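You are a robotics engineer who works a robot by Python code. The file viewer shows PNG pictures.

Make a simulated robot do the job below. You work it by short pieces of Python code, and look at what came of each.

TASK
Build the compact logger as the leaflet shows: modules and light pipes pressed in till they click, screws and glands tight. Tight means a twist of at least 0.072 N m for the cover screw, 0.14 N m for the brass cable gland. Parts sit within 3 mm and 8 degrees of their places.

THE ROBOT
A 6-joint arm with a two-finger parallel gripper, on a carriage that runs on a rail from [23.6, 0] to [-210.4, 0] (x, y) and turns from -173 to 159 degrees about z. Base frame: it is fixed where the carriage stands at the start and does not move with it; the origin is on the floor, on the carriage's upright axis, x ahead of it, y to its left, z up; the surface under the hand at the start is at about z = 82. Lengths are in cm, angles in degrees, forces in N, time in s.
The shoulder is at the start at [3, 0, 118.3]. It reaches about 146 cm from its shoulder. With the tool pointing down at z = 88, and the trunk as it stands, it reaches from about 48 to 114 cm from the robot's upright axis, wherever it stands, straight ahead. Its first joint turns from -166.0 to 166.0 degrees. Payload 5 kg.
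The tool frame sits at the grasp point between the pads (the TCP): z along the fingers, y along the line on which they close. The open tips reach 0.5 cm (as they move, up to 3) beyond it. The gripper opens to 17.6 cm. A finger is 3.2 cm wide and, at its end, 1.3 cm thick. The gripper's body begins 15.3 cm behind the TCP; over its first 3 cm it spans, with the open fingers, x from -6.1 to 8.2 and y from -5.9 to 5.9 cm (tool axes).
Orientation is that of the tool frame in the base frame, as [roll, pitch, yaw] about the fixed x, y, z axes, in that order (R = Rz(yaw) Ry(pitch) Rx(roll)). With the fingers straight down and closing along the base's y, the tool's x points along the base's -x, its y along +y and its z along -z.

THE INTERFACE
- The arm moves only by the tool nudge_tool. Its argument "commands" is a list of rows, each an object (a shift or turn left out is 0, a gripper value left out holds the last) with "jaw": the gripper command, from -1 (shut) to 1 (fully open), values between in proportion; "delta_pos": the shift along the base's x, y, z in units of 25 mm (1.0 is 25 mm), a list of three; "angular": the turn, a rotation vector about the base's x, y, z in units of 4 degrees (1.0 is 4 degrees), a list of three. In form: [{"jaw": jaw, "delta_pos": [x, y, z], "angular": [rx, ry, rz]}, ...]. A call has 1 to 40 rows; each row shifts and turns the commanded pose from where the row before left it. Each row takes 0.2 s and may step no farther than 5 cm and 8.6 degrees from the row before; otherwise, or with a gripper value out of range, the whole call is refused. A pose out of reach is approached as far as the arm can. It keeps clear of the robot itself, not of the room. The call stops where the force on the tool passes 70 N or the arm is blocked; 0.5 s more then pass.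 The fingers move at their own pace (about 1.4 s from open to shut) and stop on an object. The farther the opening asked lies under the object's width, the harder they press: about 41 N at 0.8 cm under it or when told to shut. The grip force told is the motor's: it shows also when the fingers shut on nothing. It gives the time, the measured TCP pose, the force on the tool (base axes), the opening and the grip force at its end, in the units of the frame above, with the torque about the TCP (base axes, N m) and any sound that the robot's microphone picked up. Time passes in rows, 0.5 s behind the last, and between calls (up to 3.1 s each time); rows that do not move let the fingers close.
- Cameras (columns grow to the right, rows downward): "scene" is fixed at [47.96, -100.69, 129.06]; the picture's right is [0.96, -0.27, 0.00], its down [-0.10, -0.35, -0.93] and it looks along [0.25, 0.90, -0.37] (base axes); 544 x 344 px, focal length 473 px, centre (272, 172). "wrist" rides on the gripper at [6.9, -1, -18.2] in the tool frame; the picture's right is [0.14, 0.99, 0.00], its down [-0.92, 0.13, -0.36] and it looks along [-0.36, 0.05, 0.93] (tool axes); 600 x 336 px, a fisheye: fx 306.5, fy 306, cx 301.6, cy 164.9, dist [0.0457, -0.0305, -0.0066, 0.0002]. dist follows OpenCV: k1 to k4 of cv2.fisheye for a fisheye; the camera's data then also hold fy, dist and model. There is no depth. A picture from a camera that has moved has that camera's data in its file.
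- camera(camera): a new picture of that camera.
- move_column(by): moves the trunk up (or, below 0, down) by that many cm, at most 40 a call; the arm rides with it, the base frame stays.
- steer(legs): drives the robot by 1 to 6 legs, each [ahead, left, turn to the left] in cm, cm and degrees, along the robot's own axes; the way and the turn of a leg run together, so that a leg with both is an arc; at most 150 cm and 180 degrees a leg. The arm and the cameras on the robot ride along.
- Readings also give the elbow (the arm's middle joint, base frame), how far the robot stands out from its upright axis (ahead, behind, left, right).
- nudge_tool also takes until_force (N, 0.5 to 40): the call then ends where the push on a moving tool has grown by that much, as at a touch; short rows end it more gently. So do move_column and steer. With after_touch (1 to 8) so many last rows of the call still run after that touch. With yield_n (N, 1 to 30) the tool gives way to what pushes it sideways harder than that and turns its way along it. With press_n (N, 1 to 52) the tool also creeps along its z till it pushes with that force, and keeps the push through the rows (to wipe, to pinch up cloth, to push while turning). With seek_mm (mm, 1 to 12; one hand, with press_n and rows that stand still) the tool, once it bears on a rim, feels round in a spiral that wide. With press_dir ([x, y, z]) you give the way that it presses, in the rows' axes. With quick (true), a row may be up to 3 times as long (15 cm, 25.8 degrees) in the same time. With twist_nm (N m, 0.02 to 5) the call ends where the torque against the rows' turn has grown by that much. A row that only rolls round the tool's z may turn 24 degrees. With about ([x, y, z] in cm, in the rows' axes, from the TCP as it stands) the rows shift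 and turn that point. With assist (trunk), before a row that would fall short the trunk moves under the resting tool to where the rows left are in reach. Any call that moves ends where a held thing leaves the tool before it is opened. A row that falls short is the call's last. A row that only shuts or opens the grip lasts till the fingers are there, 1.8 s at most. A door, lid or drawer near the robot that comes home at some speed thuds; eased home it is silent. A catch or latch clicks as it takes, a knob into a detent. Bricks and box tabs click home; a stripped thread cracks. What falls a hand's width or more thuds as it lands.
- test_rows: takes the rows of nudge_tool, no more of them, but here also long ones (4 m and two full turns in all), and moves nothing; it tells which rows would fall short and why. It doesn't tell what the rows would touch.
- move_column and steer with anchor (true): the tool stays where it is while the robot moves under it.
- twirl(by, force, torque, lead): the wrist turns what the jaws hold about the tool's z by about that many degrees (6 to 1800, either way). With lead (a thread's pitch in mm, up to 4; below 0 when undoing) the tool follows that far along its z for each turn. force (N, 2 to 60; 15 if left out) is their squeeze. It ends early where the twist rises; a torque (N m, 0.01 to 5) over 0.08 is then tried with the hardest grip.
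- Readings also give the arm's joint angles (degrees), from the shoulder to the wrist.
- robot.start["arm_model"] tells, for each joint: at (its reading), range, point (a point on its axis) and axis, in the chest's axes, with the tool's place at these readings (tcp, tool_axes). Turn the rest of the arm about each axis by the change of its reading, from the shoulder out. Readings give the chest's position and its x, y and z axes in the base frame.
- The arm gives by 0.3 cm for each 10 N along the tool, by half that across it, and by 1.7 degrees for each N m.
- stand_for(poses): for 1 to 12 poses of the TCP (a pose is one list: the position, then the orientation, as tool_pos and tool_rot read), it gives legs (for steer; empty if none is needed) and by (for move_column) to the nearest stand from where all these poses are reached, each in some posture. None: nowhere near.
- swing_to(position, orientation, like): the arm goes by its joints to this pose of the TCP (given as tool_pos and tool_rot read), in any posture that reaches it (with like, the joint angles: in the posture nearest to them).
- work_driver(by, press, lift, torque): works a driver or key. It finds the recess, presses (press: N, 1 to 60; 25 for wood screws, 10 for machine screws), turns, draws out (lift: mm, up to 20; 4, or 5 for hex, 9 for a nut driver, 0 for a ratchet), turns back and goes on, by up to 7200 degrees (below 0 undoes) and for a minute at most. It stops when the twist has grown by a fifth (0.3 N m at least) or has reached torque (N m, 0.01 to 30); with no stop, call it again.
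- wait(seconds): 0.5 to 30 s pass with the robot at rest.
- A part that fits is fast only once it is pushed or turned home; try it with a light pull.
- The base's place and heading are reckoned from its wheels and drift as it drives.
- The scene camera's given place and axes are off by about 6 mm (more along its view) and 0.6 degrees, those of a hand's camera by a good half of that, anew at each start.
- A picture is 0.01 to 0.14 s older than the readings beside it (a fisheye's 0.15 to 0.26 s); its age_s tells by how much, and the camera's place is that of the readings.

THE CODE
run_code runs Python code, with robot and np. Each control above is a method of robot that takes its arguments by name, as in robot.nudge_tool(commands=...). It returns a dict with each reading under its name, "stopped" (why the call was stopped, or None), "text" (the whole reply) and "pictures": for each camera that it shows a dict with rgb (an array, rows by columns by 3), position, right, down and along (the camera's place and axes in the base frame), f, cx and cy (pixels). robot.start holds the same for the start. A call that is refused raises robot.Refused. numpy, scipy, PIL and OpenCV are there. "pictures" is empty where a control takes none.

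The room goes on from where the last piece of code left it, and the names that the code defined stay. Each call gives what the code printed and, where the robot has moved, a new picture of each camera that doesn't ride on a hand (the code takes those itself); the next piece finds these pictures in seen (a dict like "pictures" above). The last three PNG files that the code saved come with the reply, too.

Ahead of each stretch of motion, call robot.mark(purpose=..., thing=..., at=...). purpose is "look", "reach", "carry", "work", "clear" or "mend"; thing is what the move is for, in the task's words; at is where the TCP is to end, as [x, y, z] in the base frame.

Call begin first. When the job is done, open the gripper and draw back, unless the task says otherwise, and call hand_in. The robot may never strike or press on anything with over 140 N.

Request:
begin()

```text
The code runs in /workdir/runs/start0.
t: 0.0
tool_pos: [71.66, 19.82, 116.27]
tool_rot: [179.9, 0.1, 180.0]
ft_force: [-0.1, 0.5, 0.2]
moment: [-0.03, -0.01, 0.02]
grip_width: 17.59
grip_force: 0.0
joint angles: [-16.1, 25.1, 0.0, 103.0, 0.0, 51.9, 16.1]
elbow: [33.59, 8.8, 175.01]
trunk travel left (down, up): [-15.0, 20.0]
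robot x, y, heading: [0.27, -0.08, 0.2]
stands out: [78.2, 233.4, 35.2, 24.7]
chest position: [0.01, 0.03, 118.38]
chest axes: [[1.0, 0.0, 0.0], [0.0, 1.0, 0.0], [0.0, 0.0, 1.0]]
at 0 s; pictures: scene
```

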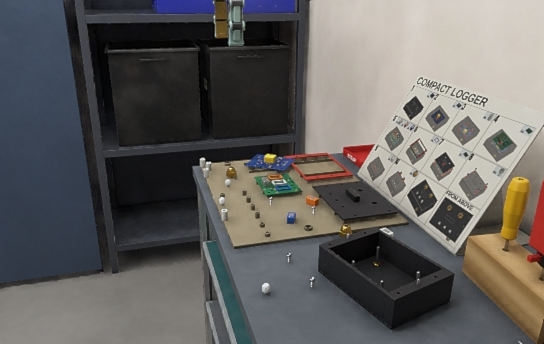

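```python
from PIL import Image
import cv2, json
print(robot.start.keys())
for k,v in robot.start.items():
    if k not in ('pictures',): print(k, v)
r=robot.camera(camera='wrist')
print(r.keys())
p=r['pictures']['wrist']
print({k:v for k,v in p.items() if k!='rgb'})
Image.fromarray(p['rgb']).resize((1800,1008),Image.LANCZOS).save('w0.png')
s=robot.start['pictures']['scene']
print({k:v for k,v in s.items() if k!='rgb'})
Image.fromarray(s['rgb']).resize((1632,1032),Image.LANCZOS).save('s0.png')
```

```text
dict_keys(['stopped', 'text', 't', 'tool_pos', 'tool_rot', 'ft_force', 'moment', 'grip_width', 'grip_force', 'joint angles', 'elbow', 'trunk travel left (down, up)', 'robot x, y, heading', 'stands out', 'chest position', 'chest axes', 'pictures', 'arm_model'])
stopped None
text t: 0.0
tool_pos: [71.66, 19.82, 116.27]
tool_rot: [179.9, 0.1, 180.0]
ft_force: [-0.1, 0.5, 0.2]
moment: [-0.03, -0.01, 0.02]
grip_width: 17.59
grip_force: 0.0
joint angles: [-16.1, 25.1, 0.0, 103.0, 0.0, 51.9, 16.1]
elbow: [33.59, 8.8, 175.01]
trunk travel left (down, up): [-15.0, 20.0]
robot x, y, heading: [0.27, -0.08, 0.2]
stands out: [78.2, 233.4, 35.2, 24.7]
chest position: [0.01, 0.03, 118.38]
chest axes: [[1.0, 0.0, 0.0], [0.0, 1.0, 0.0], [0.0, 0.0, 1.0]]
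t 0.0
tool_pos [71.66, 19.82, 116.27]
tool_rot [179.9, 0.1, 180.0]
ft_force [-0.1, 0.5, 0.2]
moment [-0.03, -0.01, 0.02]
grip_width 17.59
grip_force 0.0
joint angles [-16.1, 25.1, 0.0, 103.0, 0.0, 51.9, 16.1]
elbow [33.59, 8.8, 175.01]
trunk travel left (down, up) [-15.0, 20.0]
robot x, y, heading [0.27, -0.08, 0.2]
stands out [78.2, 233.4, 35.2, 24.7]
chest position [0.01, 0.03, 118.38]
chest axes [[1.0, 0.0, 0.0], [0.0, 1.0, 0.0], [0.0, 0.0, 1.0]]
arm_model {'at': [-16.12, 25.12, 0.0, 103.01, 0.0, 51.87, 16.12], 'range': [[-164.0, 164.0], [-84.0, 118.0], [0.0, 0.0], [2.0, 147.0], [-164.0, 164.0], [-115.0, 115.0], [-172.0, 172.0]], 'point': [[3.0, 0.0, -17.8], [3.0, 0.0, 0.0], [10.95, 2.3, 17.65], [33.4, 8.79, 56.91], [47.45, 12.84, 51.15], [71.62, 19.83, 31.4], [71.62, 19.83, 24.4]], 'axis': [[0.0, 0.0, -1.0], [-0.2776, 0.9607, 0.0], [0.0, 0.0, 0.0], [-0.2776, 0.9607, 0.0], [0.7557, 0.2184, -0.6175], [-0.2776, 0.9607, 0.0], [0.0001, 0.0, -1.0]], 'slides': [False, False, False, False, False, False, False], 'tcp': [71.62, 19.83, -1.9], 'tool_axes': [[-1.0, 0.0, -0.0001], [0.0, 1.0, 0.0], [0.0001, 0.0, -1.0]]}
dict_keys(['stopped', 'text', 'taken', 'pictures'])
{'position': array([ 64.74,  19.06, 134.58]), 'right': array([-0.1384,  0.9904,  0.001 ]), 'down': array([0.9235, 0.1287, 0.3616]), 'along': array([ 0.358 ,  0.051 , -0.9324]), 'f': 306.5, 'cx': 301.6, 'cy': 164.9, 'fy': 306.0, 'dist': array([ 0.0457, -0.0305, -0.0066,  0.0002]), 'model': 'fisheye', 'age_s': 0.22}
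{'position': array([  47.96, -100.69,  129.06]), 'right': array([ 0.9622, -0.2723,  0.    ]), 'down': array([-0.0996, -0.352 , -0.9307]), 'along': array([ 0.2534,  0.8955, -0.3659]), 'f': 472.6, 'cx': 272.0, 'cy': 172.0, 'age_s': 0.039}
at 0 s; pictures: w0.png, s0.png
```

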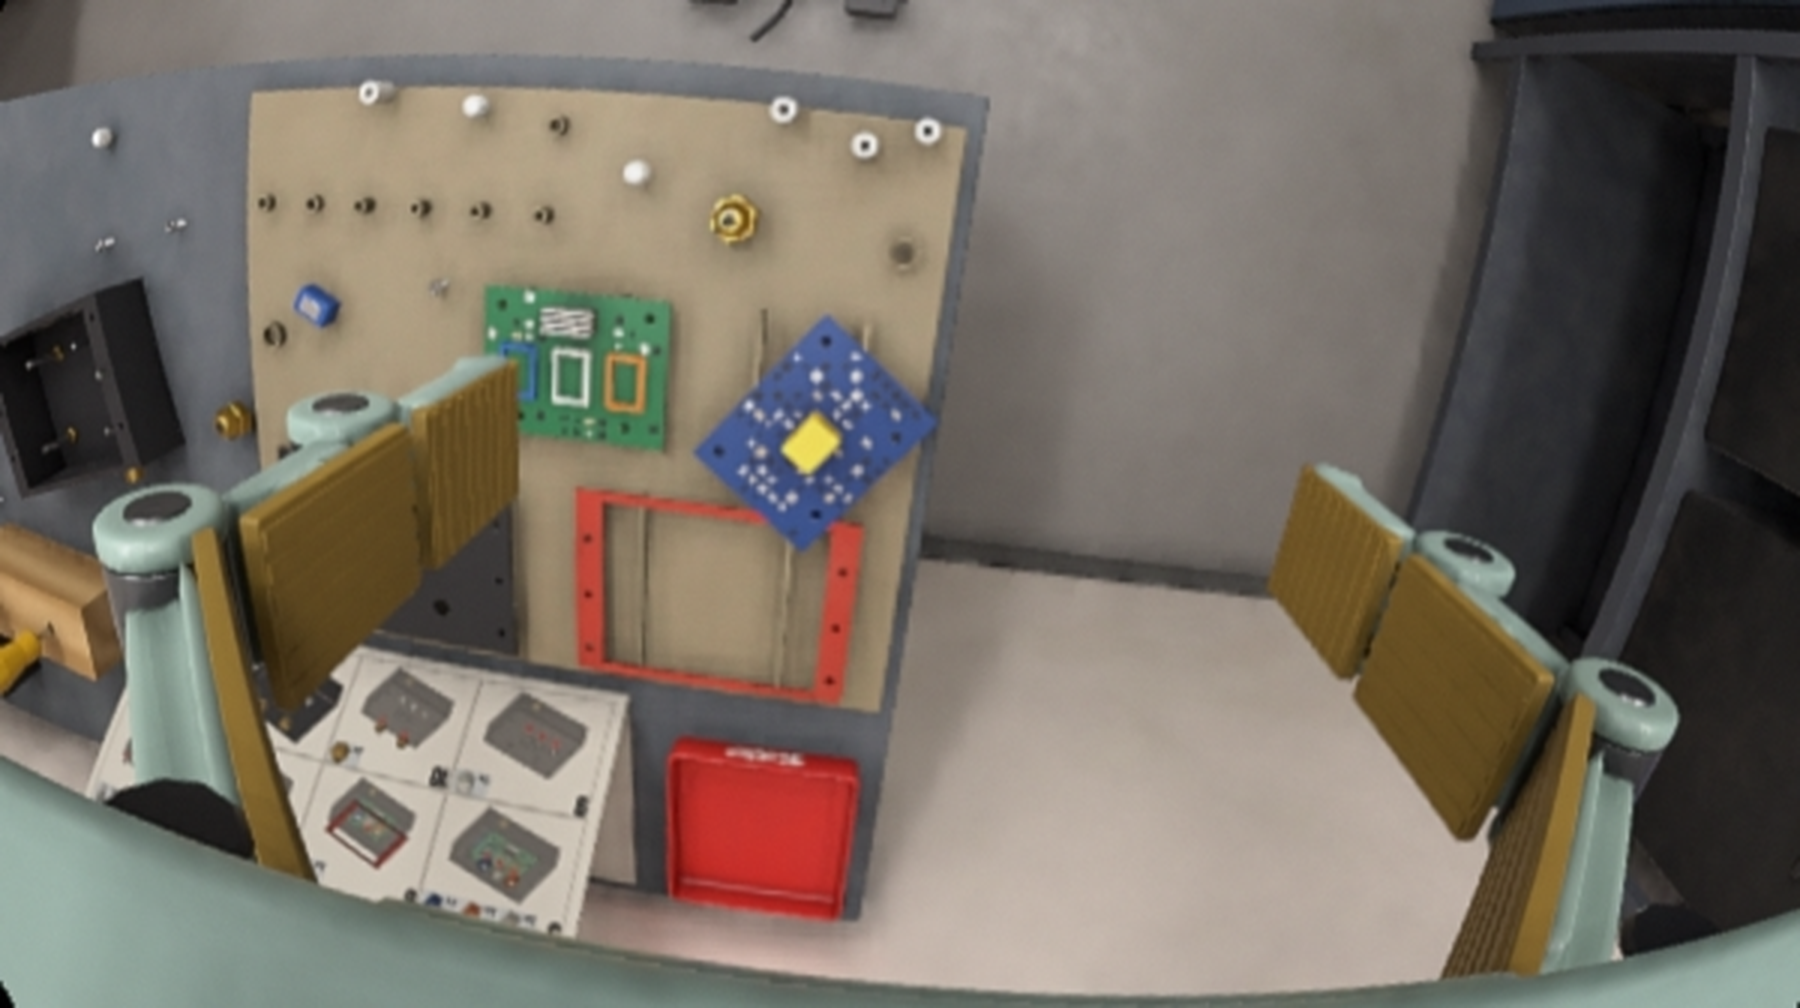

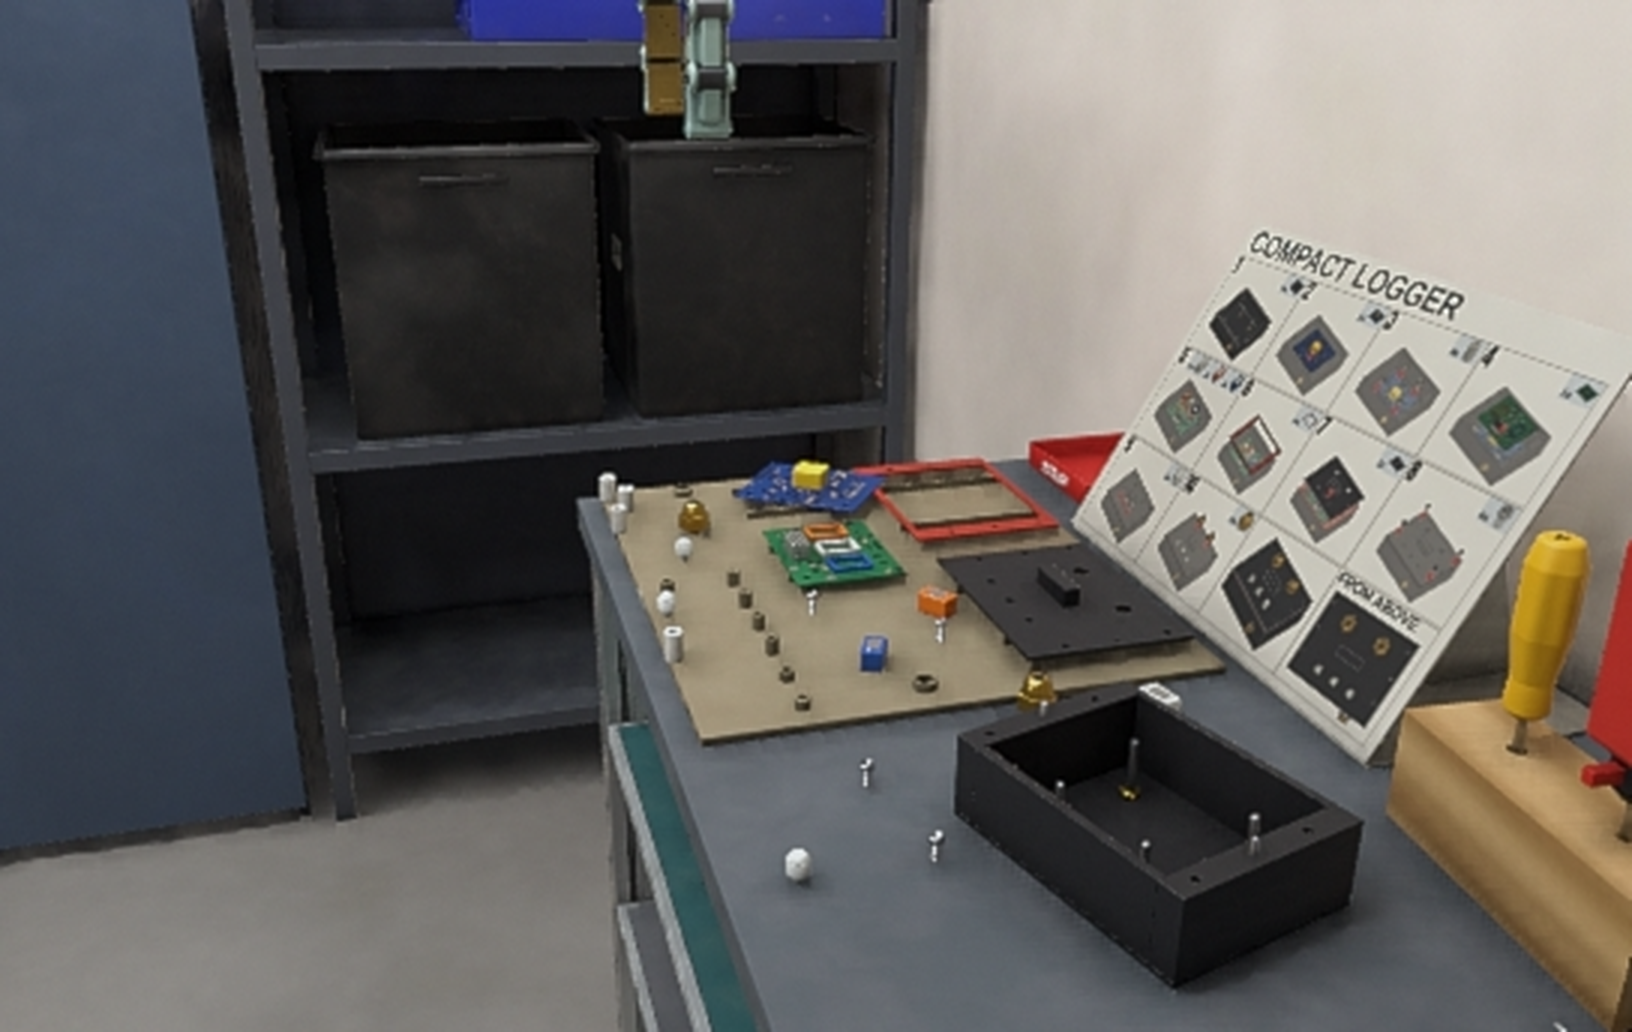

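```python
from scipy.spatial.transform import Rotation as Rot
import time
def proj(p, P):
    P=np.asarray(P,float); d=P-p['position']
    x=d@p['right']; y=d@p['down']; z=d@p['along']
    if p.get('model')=='fisheye':
        r=np.hypot(x,y); th=np.arctan2(r,z); k=p['dist']
        td=th*(1+k[0]*th**2+k[1]*th**4+k[2]*th**6+k[3]*th**8)
        s=td/np.maximum(r,1e-9)
        return np.stack([p['cx']+p['f']*x*s, p['cy']+p['fy']*y*s],-1)
    return np.stack([p['cx']+p['f']*x/z, p['cy']+p['f']*y/z],-1)
def ray(p,u,v):
    if p.get('model')=='fisheye':
        a=(u-p['cx'])/p['f']; b=(v-p['cy'])/p['fy']; td=np.hypot(a,b); th=td; k=p['dist']
        for i in range(20):
            f=th*(1+k[0]*th**2+k[1]*th**4+k[2]*th**6+k[3]*th**8)-td
            df=1+3*k[0]*th**2+5*k[1]*th**4+7*k[2]*th**6+9*k[3]*th**8
            th-=f/df
        s=np.sin(th)/max(td,1e-9)
        d=a*s*p['right']+b*s*p['down']+np.cos(th)*p['along']
    else:
        d=(u-p['cx'])/p['f']*p['right']+(v-p['cy'])/p['f']*p['down']+p['along']
    return d/np.linalg.norm(d)
def hit(p,u,v,z):
    d=ray(p,u,v); return p['position']+d*(z-p['position'][2])/d[2]
def tri(obs):
    A=np.zeros((3,3)); b=np.zeros(3)
    for p,u,v in obs:
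        d=ray(p,u,v); M=np.eye(3)-np.outer(d,d); A+=M; b+=M@p['position']
    X=np.linalg.solve(A,b)
    return X,[np.round(proj(p,X)-[u,v],2) for p,u,v in obs]
def ortho(p,x0,x1,y0,y1,z,s=30,grid=5,name=None):
    # picture: up = +x, left = +y
    H=int((x1-x0)*s); W=int((y1-y0)*s)
    X=x1-(np.arange(H)+.5)/s; Y=y1-(np.arange(W)+.5)/s
    P=np.stack([np.repeat(X[:,None],W,1),np.repeat(Y[None],H,0),np.full((H,W),z)],-1)
    uv=proj(p,P).astype(np.float32)
    im=cv2.remap(p['rgb'],uv[...,0],uv[...,1],cv2.INTER_CUBIC)
    im=np.ascontiguousarray(im)
    if grid:
        for x in np.arange(np.ceil(x0/grid)*grid,x1,grid):
            r=int((x1-x)*s); cv2.line(im,(0,r),(12,r),(255,0,255),1); cv2.putText(im,'%g'%x,(14,r+4),0,0.45,(255,0,255),1)
            for y in np.arange(np.ceil(y0/grid)*grid,y1,grid):
                cv2.drawMarker(im,(int((y1-y)*s),r),(255,0,255),cv2.MARKER_CROSS,5,1)
        for y in np.arange(np.ceil(y0/grid)*grid,y1,grid):
            c=int((y1-y)*s); cv2.line(im,(c,0),(c,12),(255,0,255),1); cv2.putText(im,'%g'%y,(c-10,26),0,0.45,(255,0,255),1)
    if name: Image.fromarray(im).save(name)
    return im
def crop(p,u0,v0,u1,v1,k=6,name=None,gamma=1.0,ticks=10):
    im=p['rgb'][v0:v1,u0:u1]
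    if gamma!=1: im=(255*(im/255.)**gamma).astype(np.uint8)
    im=cv2.resize(im,None,fx=k,fy=k,interpolation=cv2.INTER_CUBIC)
    if ticks:
        for u in range(-(-u0//ticks)*ticks,u1,ticks):
            c=int((u-u0+.5)*k); cv2.line(im,(c,0),(c,8),(255,0,255),1); cv2.putText(im,str(u),(c-12,20),0,0.4,(255,0,255),1)
        for v in range(-(-v0//ticks)*ticks,v1,ticks):
            c=int((v-v0+.5)*k); cv2.line(im,(0,c),(8,c),(255,0,255),1); cv2.putText(im,str(v),(10,c+4),0,0.4,(255,0,255),1)
    if name: Image.fromarray(im).save(name)
    return im
W0=p; S0=s
ortho(W0,55,115,-45,32,82.3,s=20,name='o0.png')
crop(S0,350,70,544,260,7,'leaf.png',ticks=0)
for n,(u,v) in dict(topL=(1255/3,228/3),botL=(1072/3,522/3),botR=(1365/3,765/3),case1=(1178/3,988/3),case2=(955/3,808/3),case3=(1352/3,900/3),mat1=(703/3,745/3),mat2=(1225/3,672/3),blk=(1388/3,812/3)).items():
    print(n,hit(S0,u,v,82).round(1))
```

```text
topL [200.1 134.2  82. ]
botL [102.3   6.8  82. ]
botR [102.1 -35.9  82. ]
case1 [ 80.4 -51.3  82. ]
case2 [ 75.6 -33.5  82. ]
case3 [ 92.9 -47.6  82. ]
mat1 [ 62.6 -22.3  82. ]
mat2 [100.2 -22.5  82. ]
blk [100.1 -40.9  82. ]
at 0 s; pictures: o0.png, leaf.png
```

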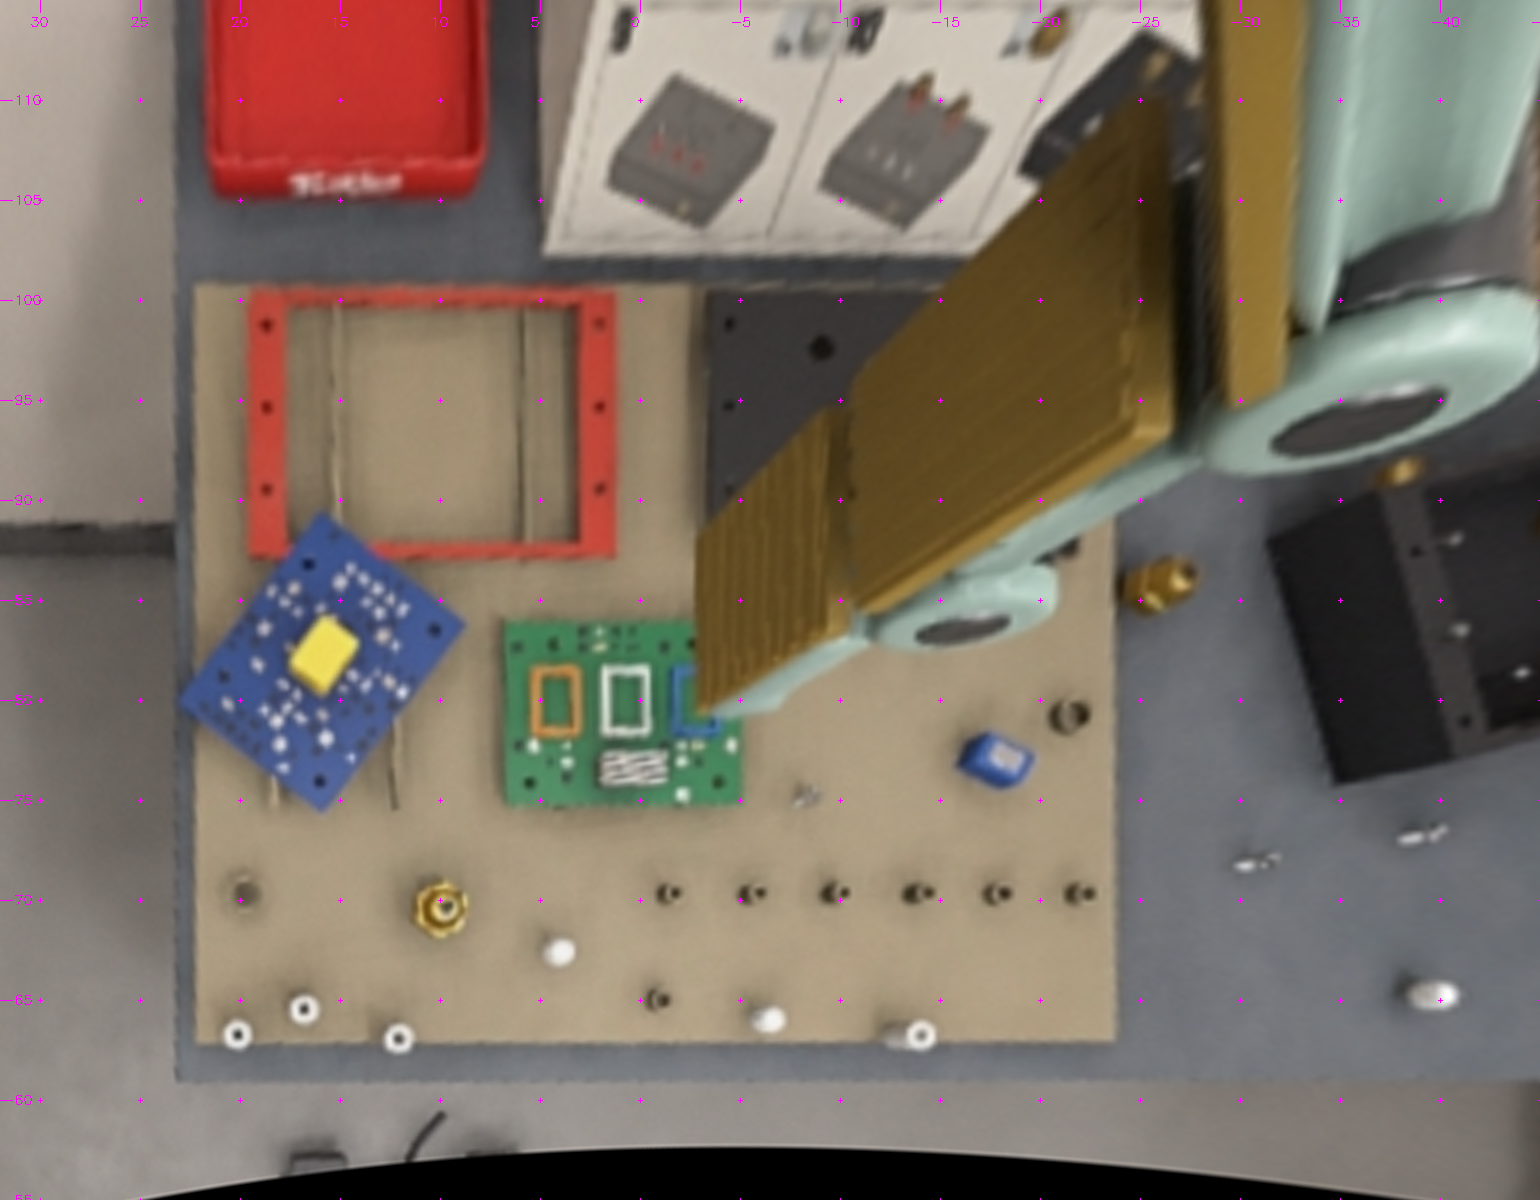

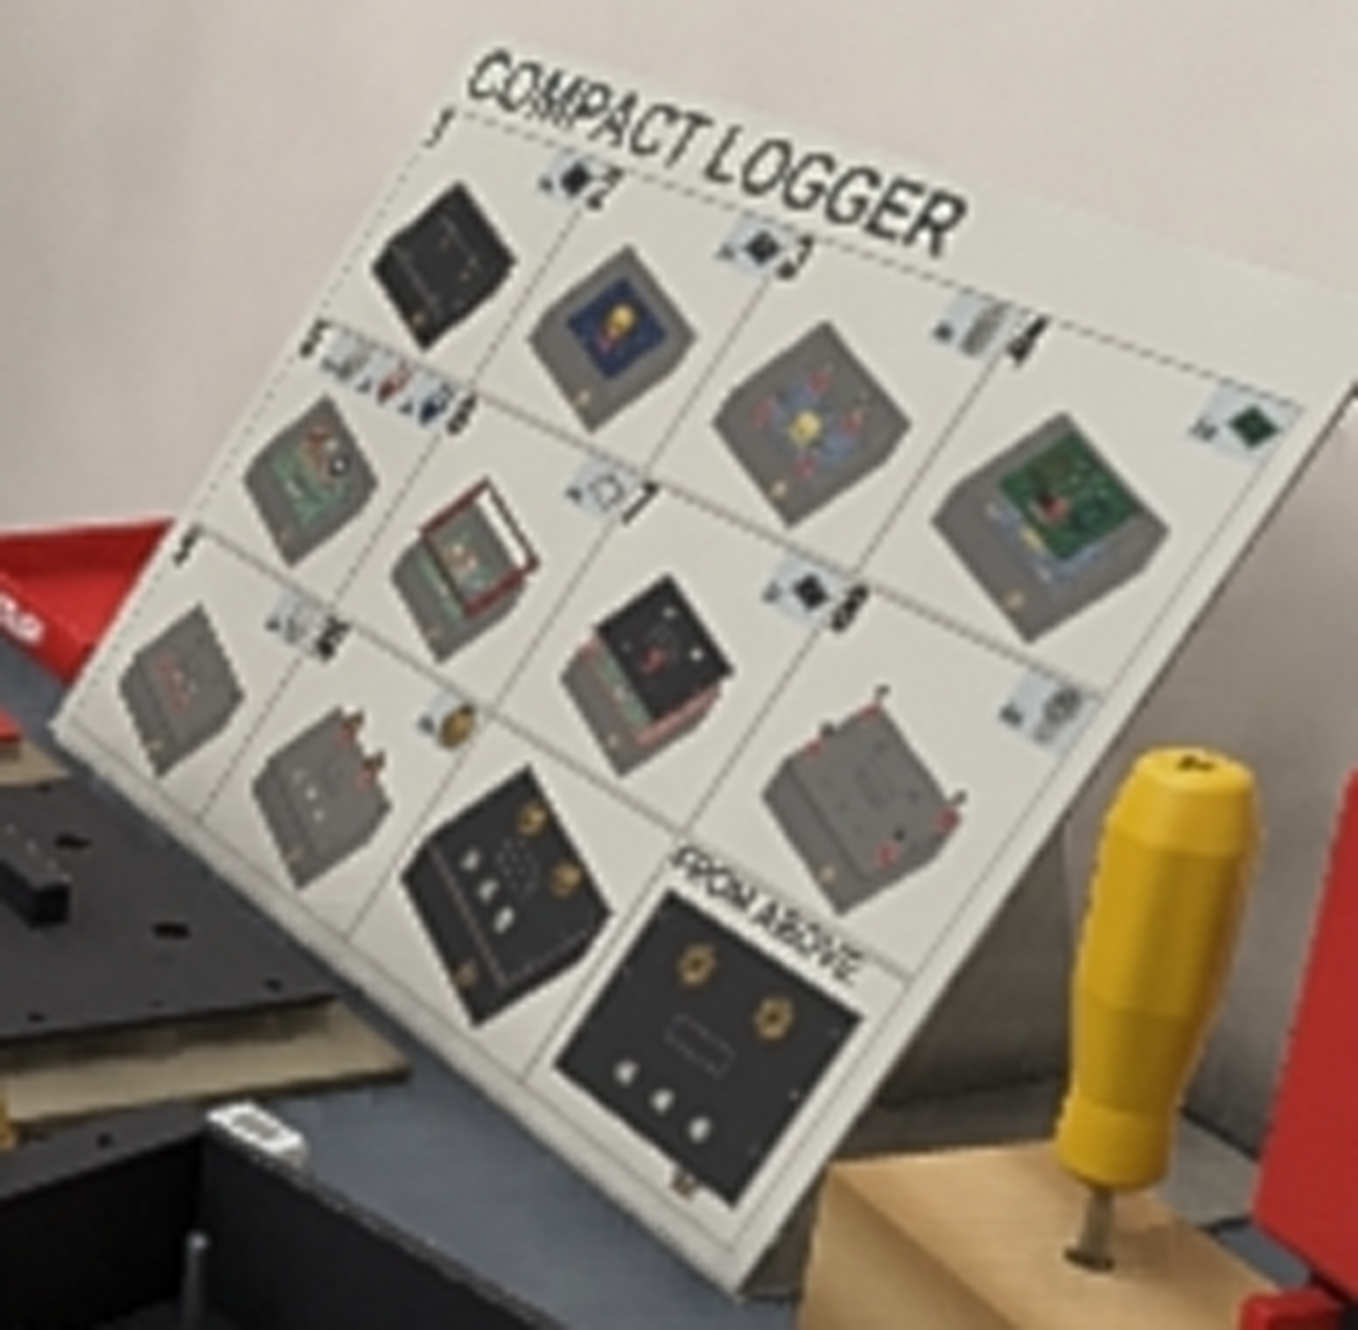

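```python
def hity(p,u,v,y):
    d=ray(p,u,v); return p['position']+d*(y-p['position'][1])/d[1]
print(hity(S0,1255/3,228/3,5), hity(S0,1072/3,522/3,5), hity(S0,1365/3,765/3,-36))
print(tri([(S0,1072/3-.33,522/3-.33),(W0,628/3-.33,695/3-.33)]))
print(tri([(S0,703/3-.33,742/3-.33),(W0,251/3-.33,93/3-.33)]))
print('yellow',tri([(S0,811/3-.33,466/3-.33),(W0,812/3-.33,443/3-.33)]))
print('spacer',tri([(S0,673/3-.33,631/3-.33),(W0,369/3-.33,93/3-.33)]))
print('spacer',tri([(S0,608/3-.33,477/3-.33),(W0,928/3-.33,131/3-.33)]))
for y in (-45,-50,-55): print('ydrv',hity(S0,1565/3,537/3,y),hity(S0,1518/3,750/3,y))
crop(S0,190,140,400,260,8,'c1.png',gamma=0.8)
crop(S0,250,215,460,340,8,'c2.png',gamma=0.5)
crop(W0,0,80,110,190,10,'c3.png',gamma=0.5)
```

```text
[116.39683226   5.         107.88516361] [101.3420507    5.          82.79315171] [102.01255737 -36.          82.03723676]
(array([101.47685057,   5.07761662,  82.9904295 ]), [array([ 0.7 , -0.47]), array([ 0.33, -1.07])])
(array([ 62.69317898, -23.24620492,  82.89064285]), [array([ 1.69, -0.2 ]), array([ 0.37, -1.65])])
yellow (array([80.65601031, 16.16850653, 86.39180814]), [array([ 0.67, -0.21]), array([ 0.33, -1.14])])
spacer (array([ 62.9866501 , -12.00445601,  85.37628247]), [array([ 1.83, -0.17]), array([ 0.49, -2.18])])
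spacer (array([62.97465917, 20.12751109, 85.63135774]), [array([1.48, 0.01]), array([ 0.7 , -2.43])])
ydrv [104.67989974 -45.         100.73244657] [104.50600545 -45.          87.88126602]
ydrv [ 99.58743253 -50.         103.27577153] [ 99.42915095 -50.          91.57840501]
ydrv [ 94.49496533 -55.         105.81909649] [ 94.35229645 -55.          95.27554399]
at 0 s; pictures: c1.png, c2.png, c3.png
```

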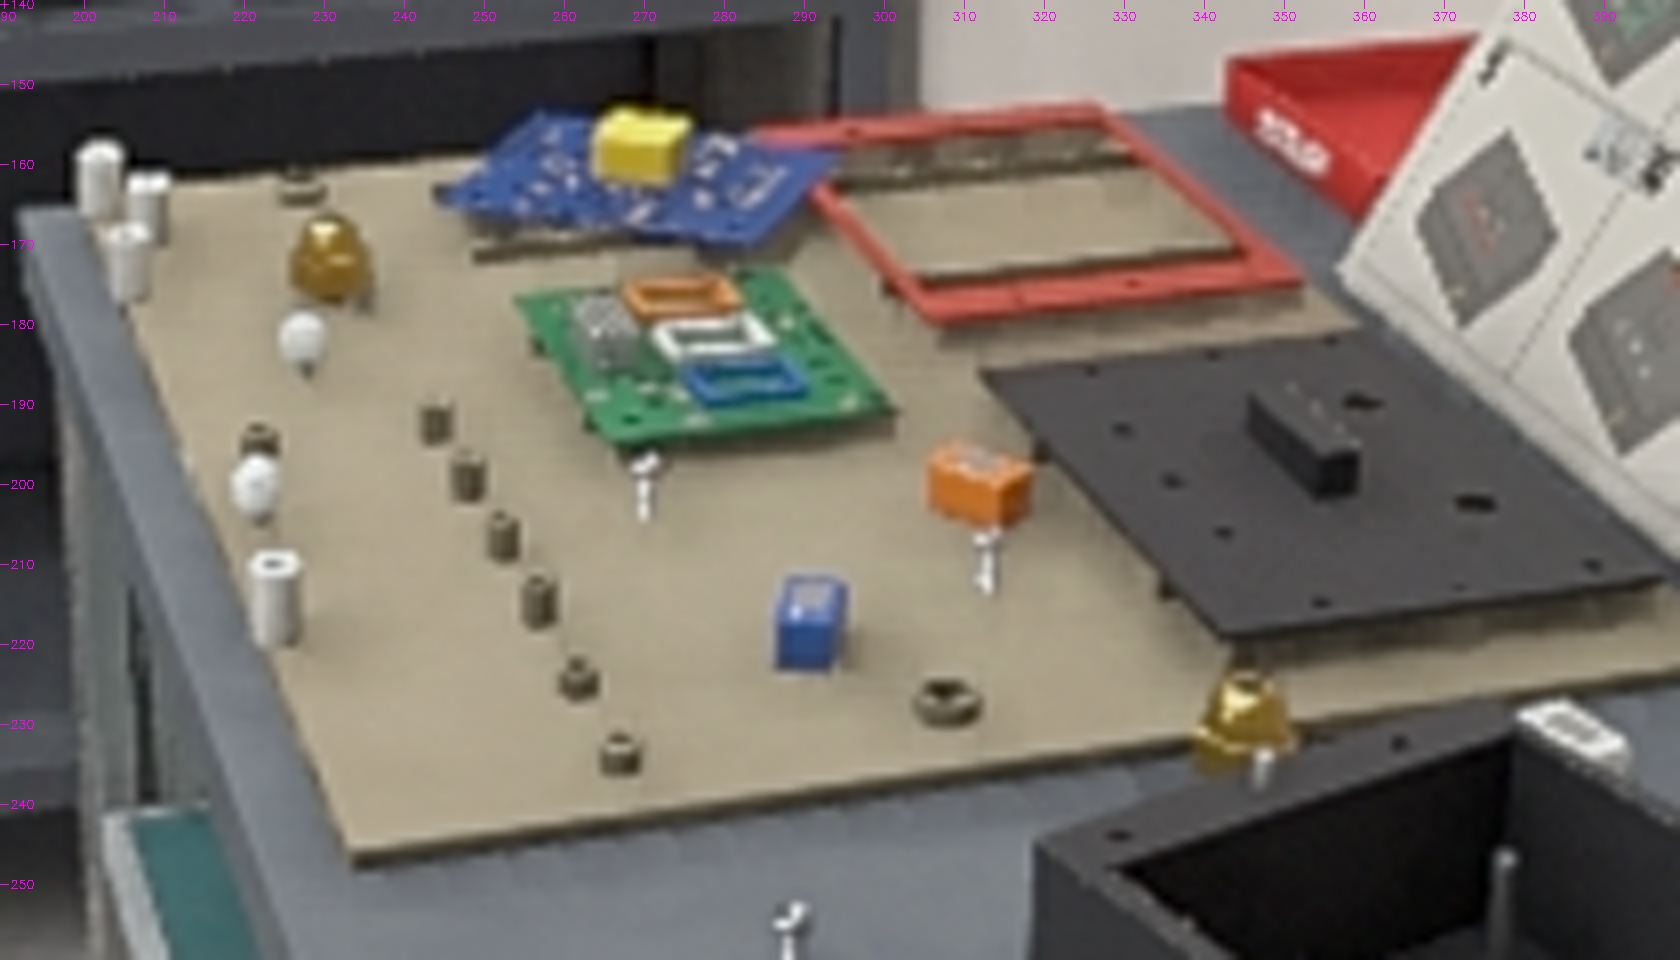

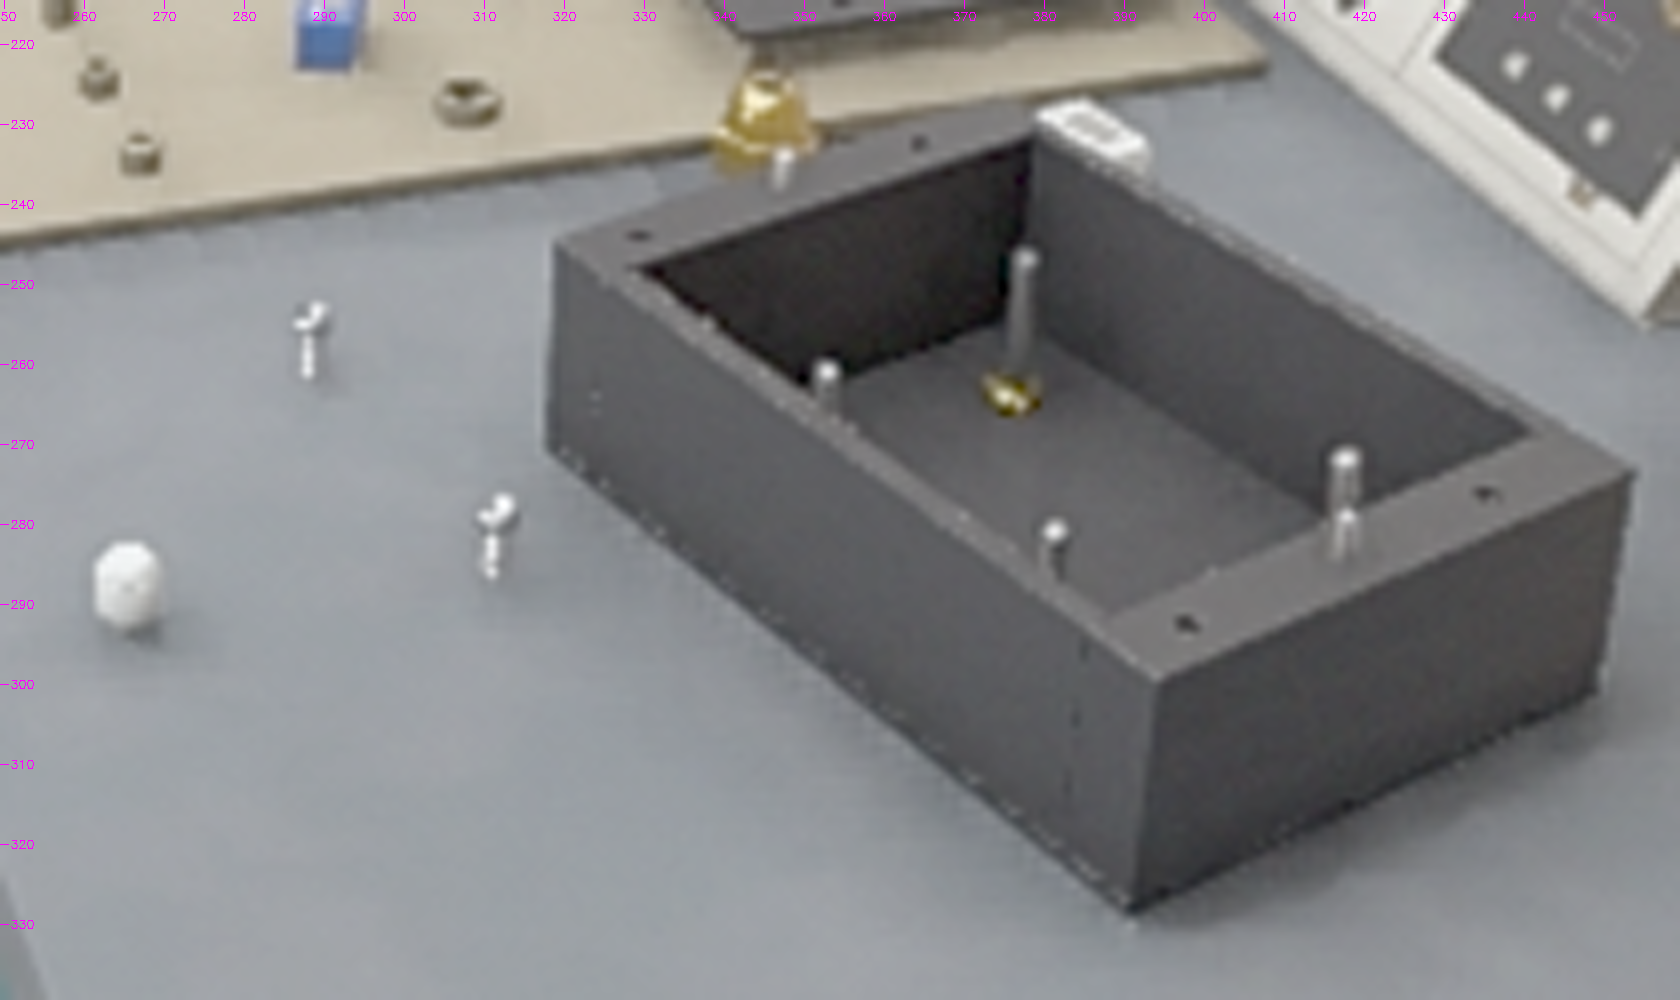

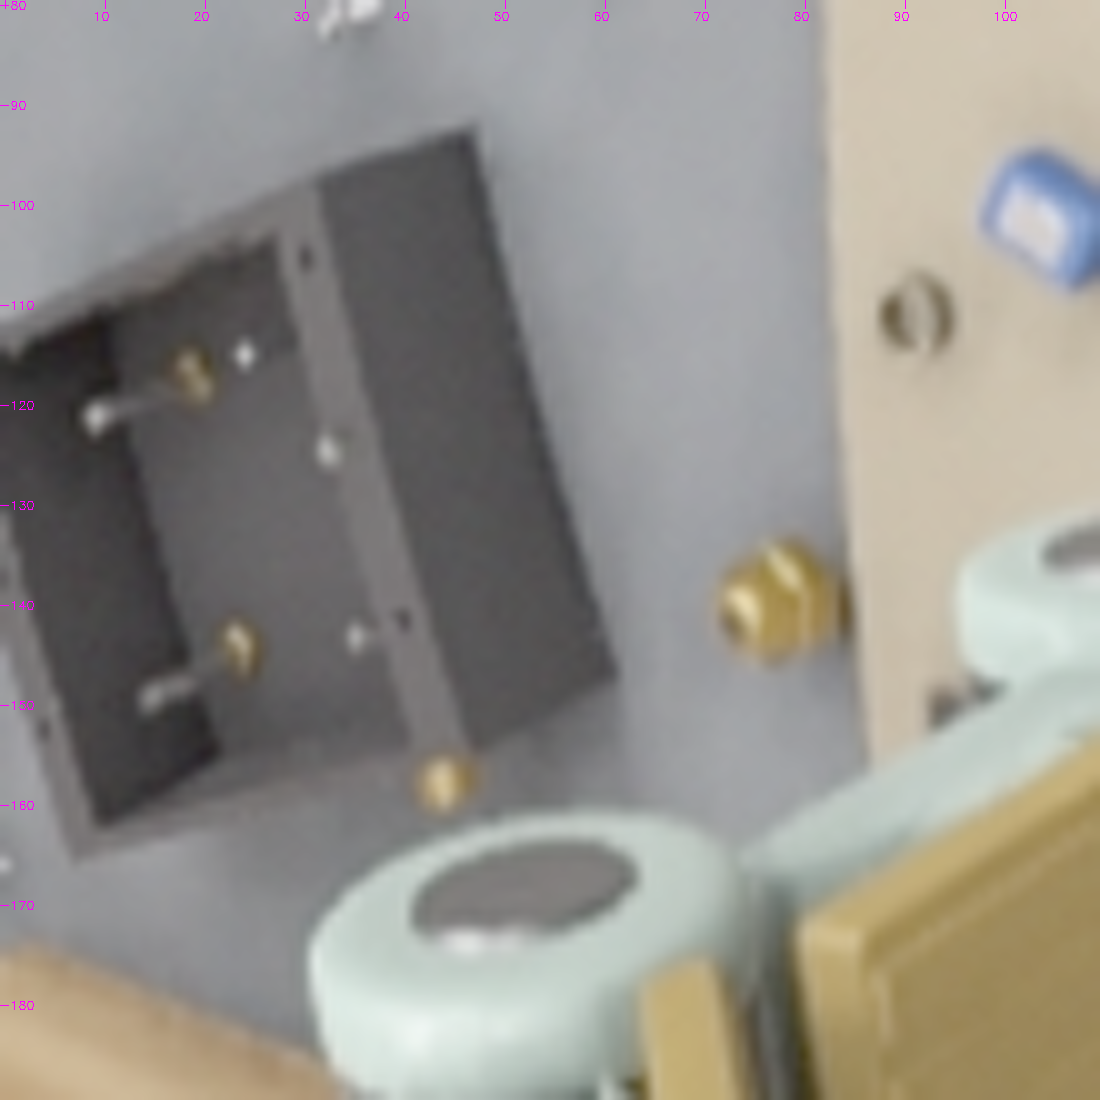

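```python
R0=Rot.from_euler('xyz',[180,0,180],degrees=True)
def Rd(yaw=0,pitch=0): return Rot.from_euler('z',yaw,degrees=True)*Rot.from_euler('y',-pitch,degrees=True)*R0
class St: pass
st=St(); st.last=robot.start; st.jaw=1.0
st.pos=np.array(robot.start['tool_pos'],float); st.R=Rot.from_euler('xyz',robot.start['tool_rot'],degrees=True)
LOG=[]; PICS={}
def upd(r,show=True):
    st.last=r; st.pos=np.array(r['tool_pos'],float); st.R=Rot.from_euler('xyz',r['tool_rot'],degrees=True); LOG.append({k:v for k,v in r.items() if k!='pictures'})
    if show:
        skip=('t:','tool_pos','tool_rot','ft_force','moment','grip_','joint angles','elbow','trunk travel','robot x','stands out','chest ')
        extra=[l for l in r['text'].split('\n') if not l.startswith(skip)]
        print('t',r['t'],'pos',r['tool_pos'],'rot',r['tool_rot'],'F',r['ft_force'],'M',r['moment'],'w',r['grip_width'],'gf',r['grip_force'],'stop',r['stopped'],extra)
    return r
def w2j(w): return float(np.clip(w/8.8-1,-1,1))
def mkrows(wps,w=None,v=4.0,av=7.0,start=None,blend=True,wspan=(0,1)):
    # wps: list of (pos,Rot); smooth path through them with eased ends
    p0,r0=start if start else (st.pos,st.R)
    P=[np.array(p0,float)]+[np.array(a,float) for a,b in wps]; Rs=[r0]
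    for a,b in wps: Rs.append(b if b is not None else Rs[-1])
    L=[max(np.linalg.norm(P[i+1]-P[i])/v,np.degrees((Rs[i+1]*Rs[i].inv()).magnitude())/av,1e-6) for i in range(len(wps))]
    C=np.r_[0,np.cumsum(L)]; T=C[-1]
    n=int(np.ceil(T))+ (2 if T>2 else (1 if T>0.6 else 0)); n=max(n,1)
    wt=np.ones(n)
    if T>2: wt[0]=wt[-1]=0.33; wt[1]=wt[-2]=0.7
    elif n>1: wt[-1]=0.5
    S=np.cumsum(wt)/wt.sum()*T
    rows=[]; pp=P[0]; rr=Rs[0]; j0=st.jaw; j1=j0 if w is None else w2j(w)
    for k,s in enumerate(S):
        i=min(np.searchsorted(C,s-1e-9,side='left')-1,len(L)-1); i=max(i,0); f=min((s-C[i])/L[i],1)
        q=P[i]+(P[i+1]-P[i])*f; R=Rot.from_rotvec((Rs[i+1]*Rs[i].inv()).as_rotvec()*f)*Rs[i]
        g=np.clip(((k+1)/n-wspan[0])/max(wspan[1]-wspan[0],1e-6),0,1)
        rows.append(dict(jaw=float(j0+(j1-j0)*g),delta_pos=[float(x) for x in (q-pp)/2.5],angular=[float(x) for x in np.degrees((R*rr.inv()).as_rotvec())/4]))
        pp=q; rr=R
    return rows
def run(rows,show=True,**kw):
    r=robot.nudge_tool(commands=rows,**kw); st.jaw=rows[-1].get('jaw',st.jaw); return upd(r,show)
def go(wps,w=None,v=4.0,av=7.0,wspan=(0,1),**kw):
    rows=mkrows(wps,w,v,av,wspan=wspan)
    assert len(rows)<=40,len(rows)
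    return run(rows,**kw)
def cam(name,c='wrist'):
    p=robot.camera(camera=c)['pictures'][c]; p['tcp']=st.pos.copy(); p['R']=st.R; p['w']=st.last['grip_width']; PICS[name]=p; return p
def big(p,name,k=3,gamma=1.0,flip=False):
    im=p['rgb']
    if gamma!=1: im=(255*(im/255.)**gamma).astype(np.uint8)
    im=cv2.resize(im,None,fx=k,fy=k,interpolation=cv2.INTER_CUBIC)
    if flip: im=im[::-1,::-1]
    Image.fromarray(im).save(name)
W0['tcp']=st.pos.copy(); W0['R']=st.R; W0['w']=17.59; PICS['W0']=W0
A=([100.5,-4,104],Rd(0,24))
print(robot.test_rows(commands=mkrows([A,([100.5,-25,104],Rd(0,24)),([84,-42,100],Rd(0))]))['text'])
robot.mark(purpose='look',thing='leaflet',at=A[0])
go([A])
L1=cam('L1'); big(L1,'L1.png',flip=True)
```

```text
every row is in reach
t 2.9 pos [100.41, -4.02, 104.22] rot [-179.8, 23.9, -179.7] F [0.0, -0.9, -0.6] M [0.01, 0.01, 0.02] w 17.59 gf 0.0 stop None ["joints allow a turn about the tool's z of: [170.0, -160.0]"]
at 3 s; pictures: scene, L1.png
```

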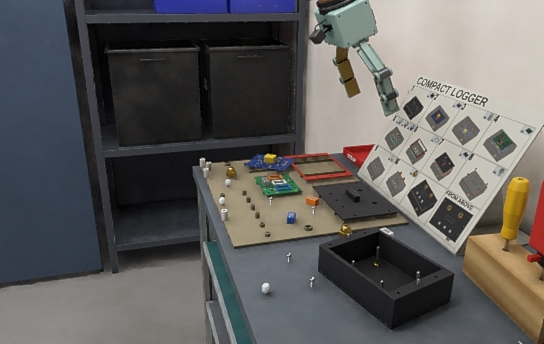

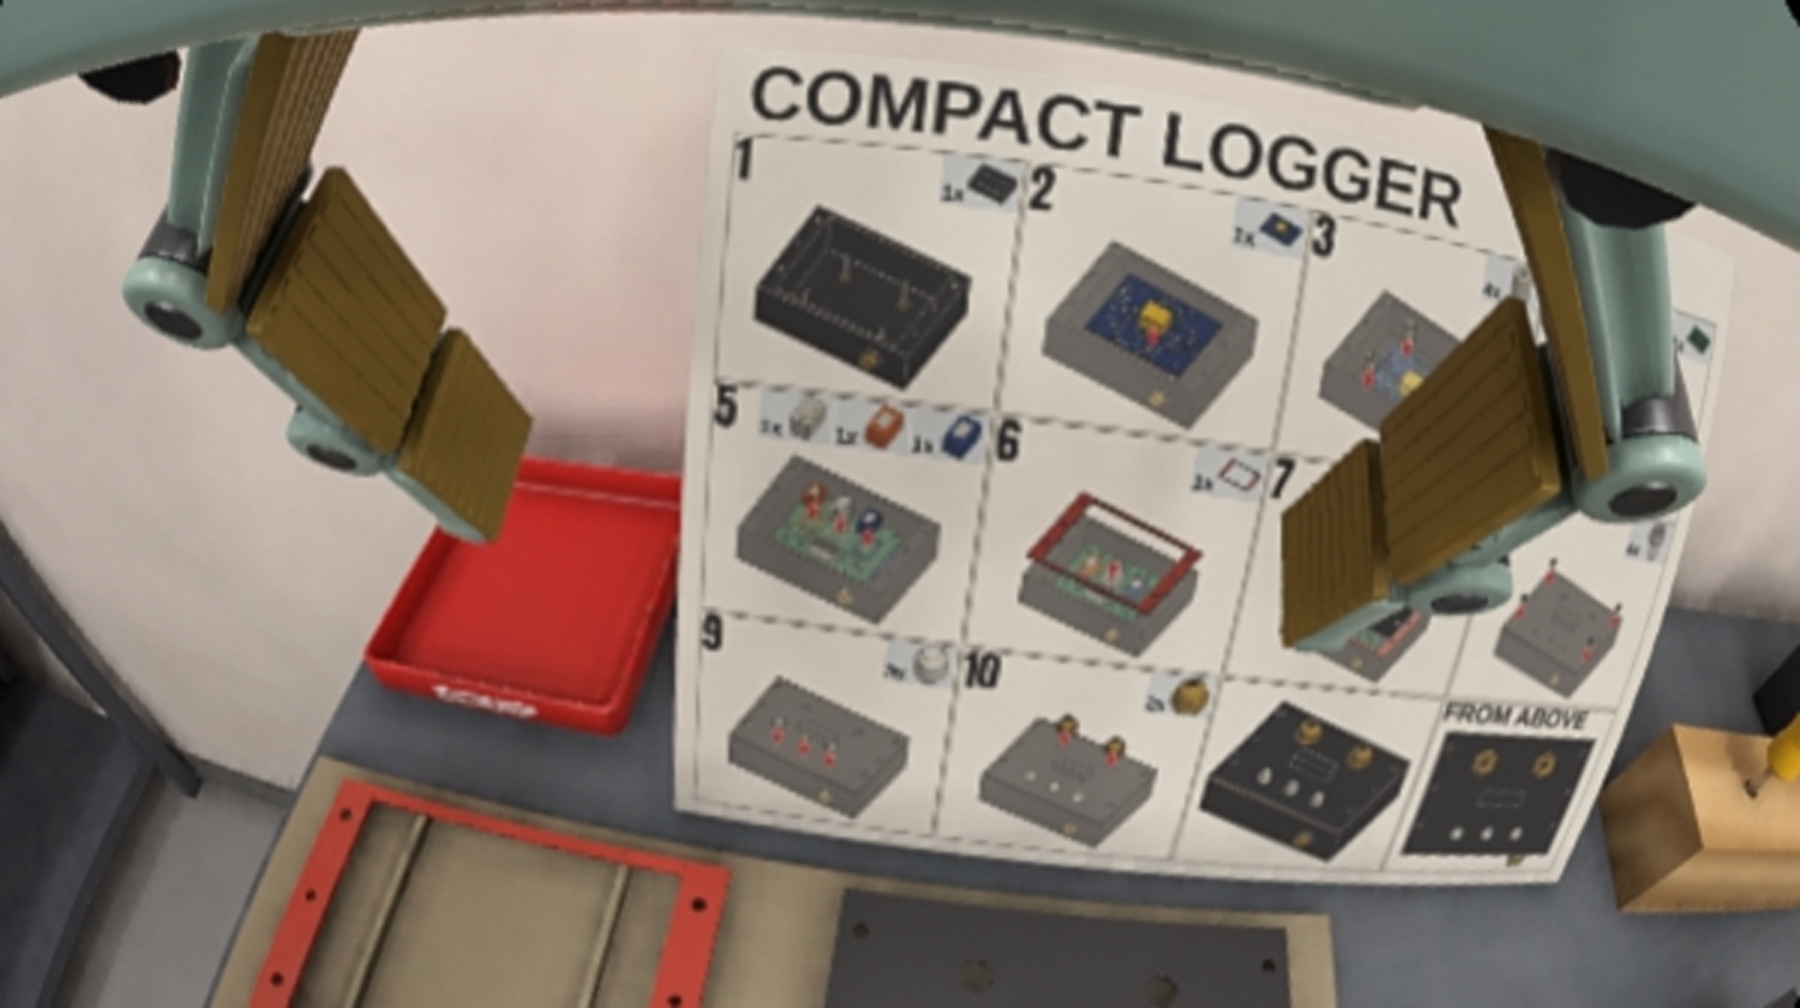

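```python
def planeview(p,O,U,V,wd,ht,s=40,name=None,gamma=1):
    O,U,V=[np.array(a,float) for a in (O,U,V)]
    a=(np.arange(int(wd*s))+.5)/s; b=(np.arange(int(ht*s))+.5)/s
    P=O+a[None,:,None]*U+b[:,None,None]*V
    uv=proj(p,P).astype(np.float32); im=cv2.remap(p['rgb'],uv[...,0],uv[...,1],cv2.INTER_LANCZOS4)
    if gamma!=1: im=(255*(im/255.)**gamma).astype(np.uint8)
    if name: Image.fromarray(im).save(name)
    return im
LO=np.array([116.4,5,107.9]); LV=np.array([101.4-116.4,0,82.8-107.9]); LV/=np.linalg.norm(LV)
planeview(L1,LO,[0,-1,0],LV,22,30,s=55,name='lf1.png',gamma=0.8)
robot.mark(purpose='look',thing='leaflet',at=[100.5,-25,104])
go([([100.5,-25,104],Rd(0,24))])
L2=cam('L2'); big(L2,'L2.png',flip=True)
planeview(L2,LO+[0,-19,0],[0,-1,0],LV,23,30,s=55,name='lf2.png',gamma=0.8)
```

```text
t 5.0 pos [100.8, -25.04, 103.83] rot [179.7, 23.9, 179.9] F [0.5, -0.3, -0.2] M [0.01, -0.02, -0.02] w 17.59 gf 0.1 stop None ["joints allow a turn about the tool's z of: [200.0, -140.0]"]
at 5 s; pictures: scene, lf1.png, L2.png, lf2.png
```

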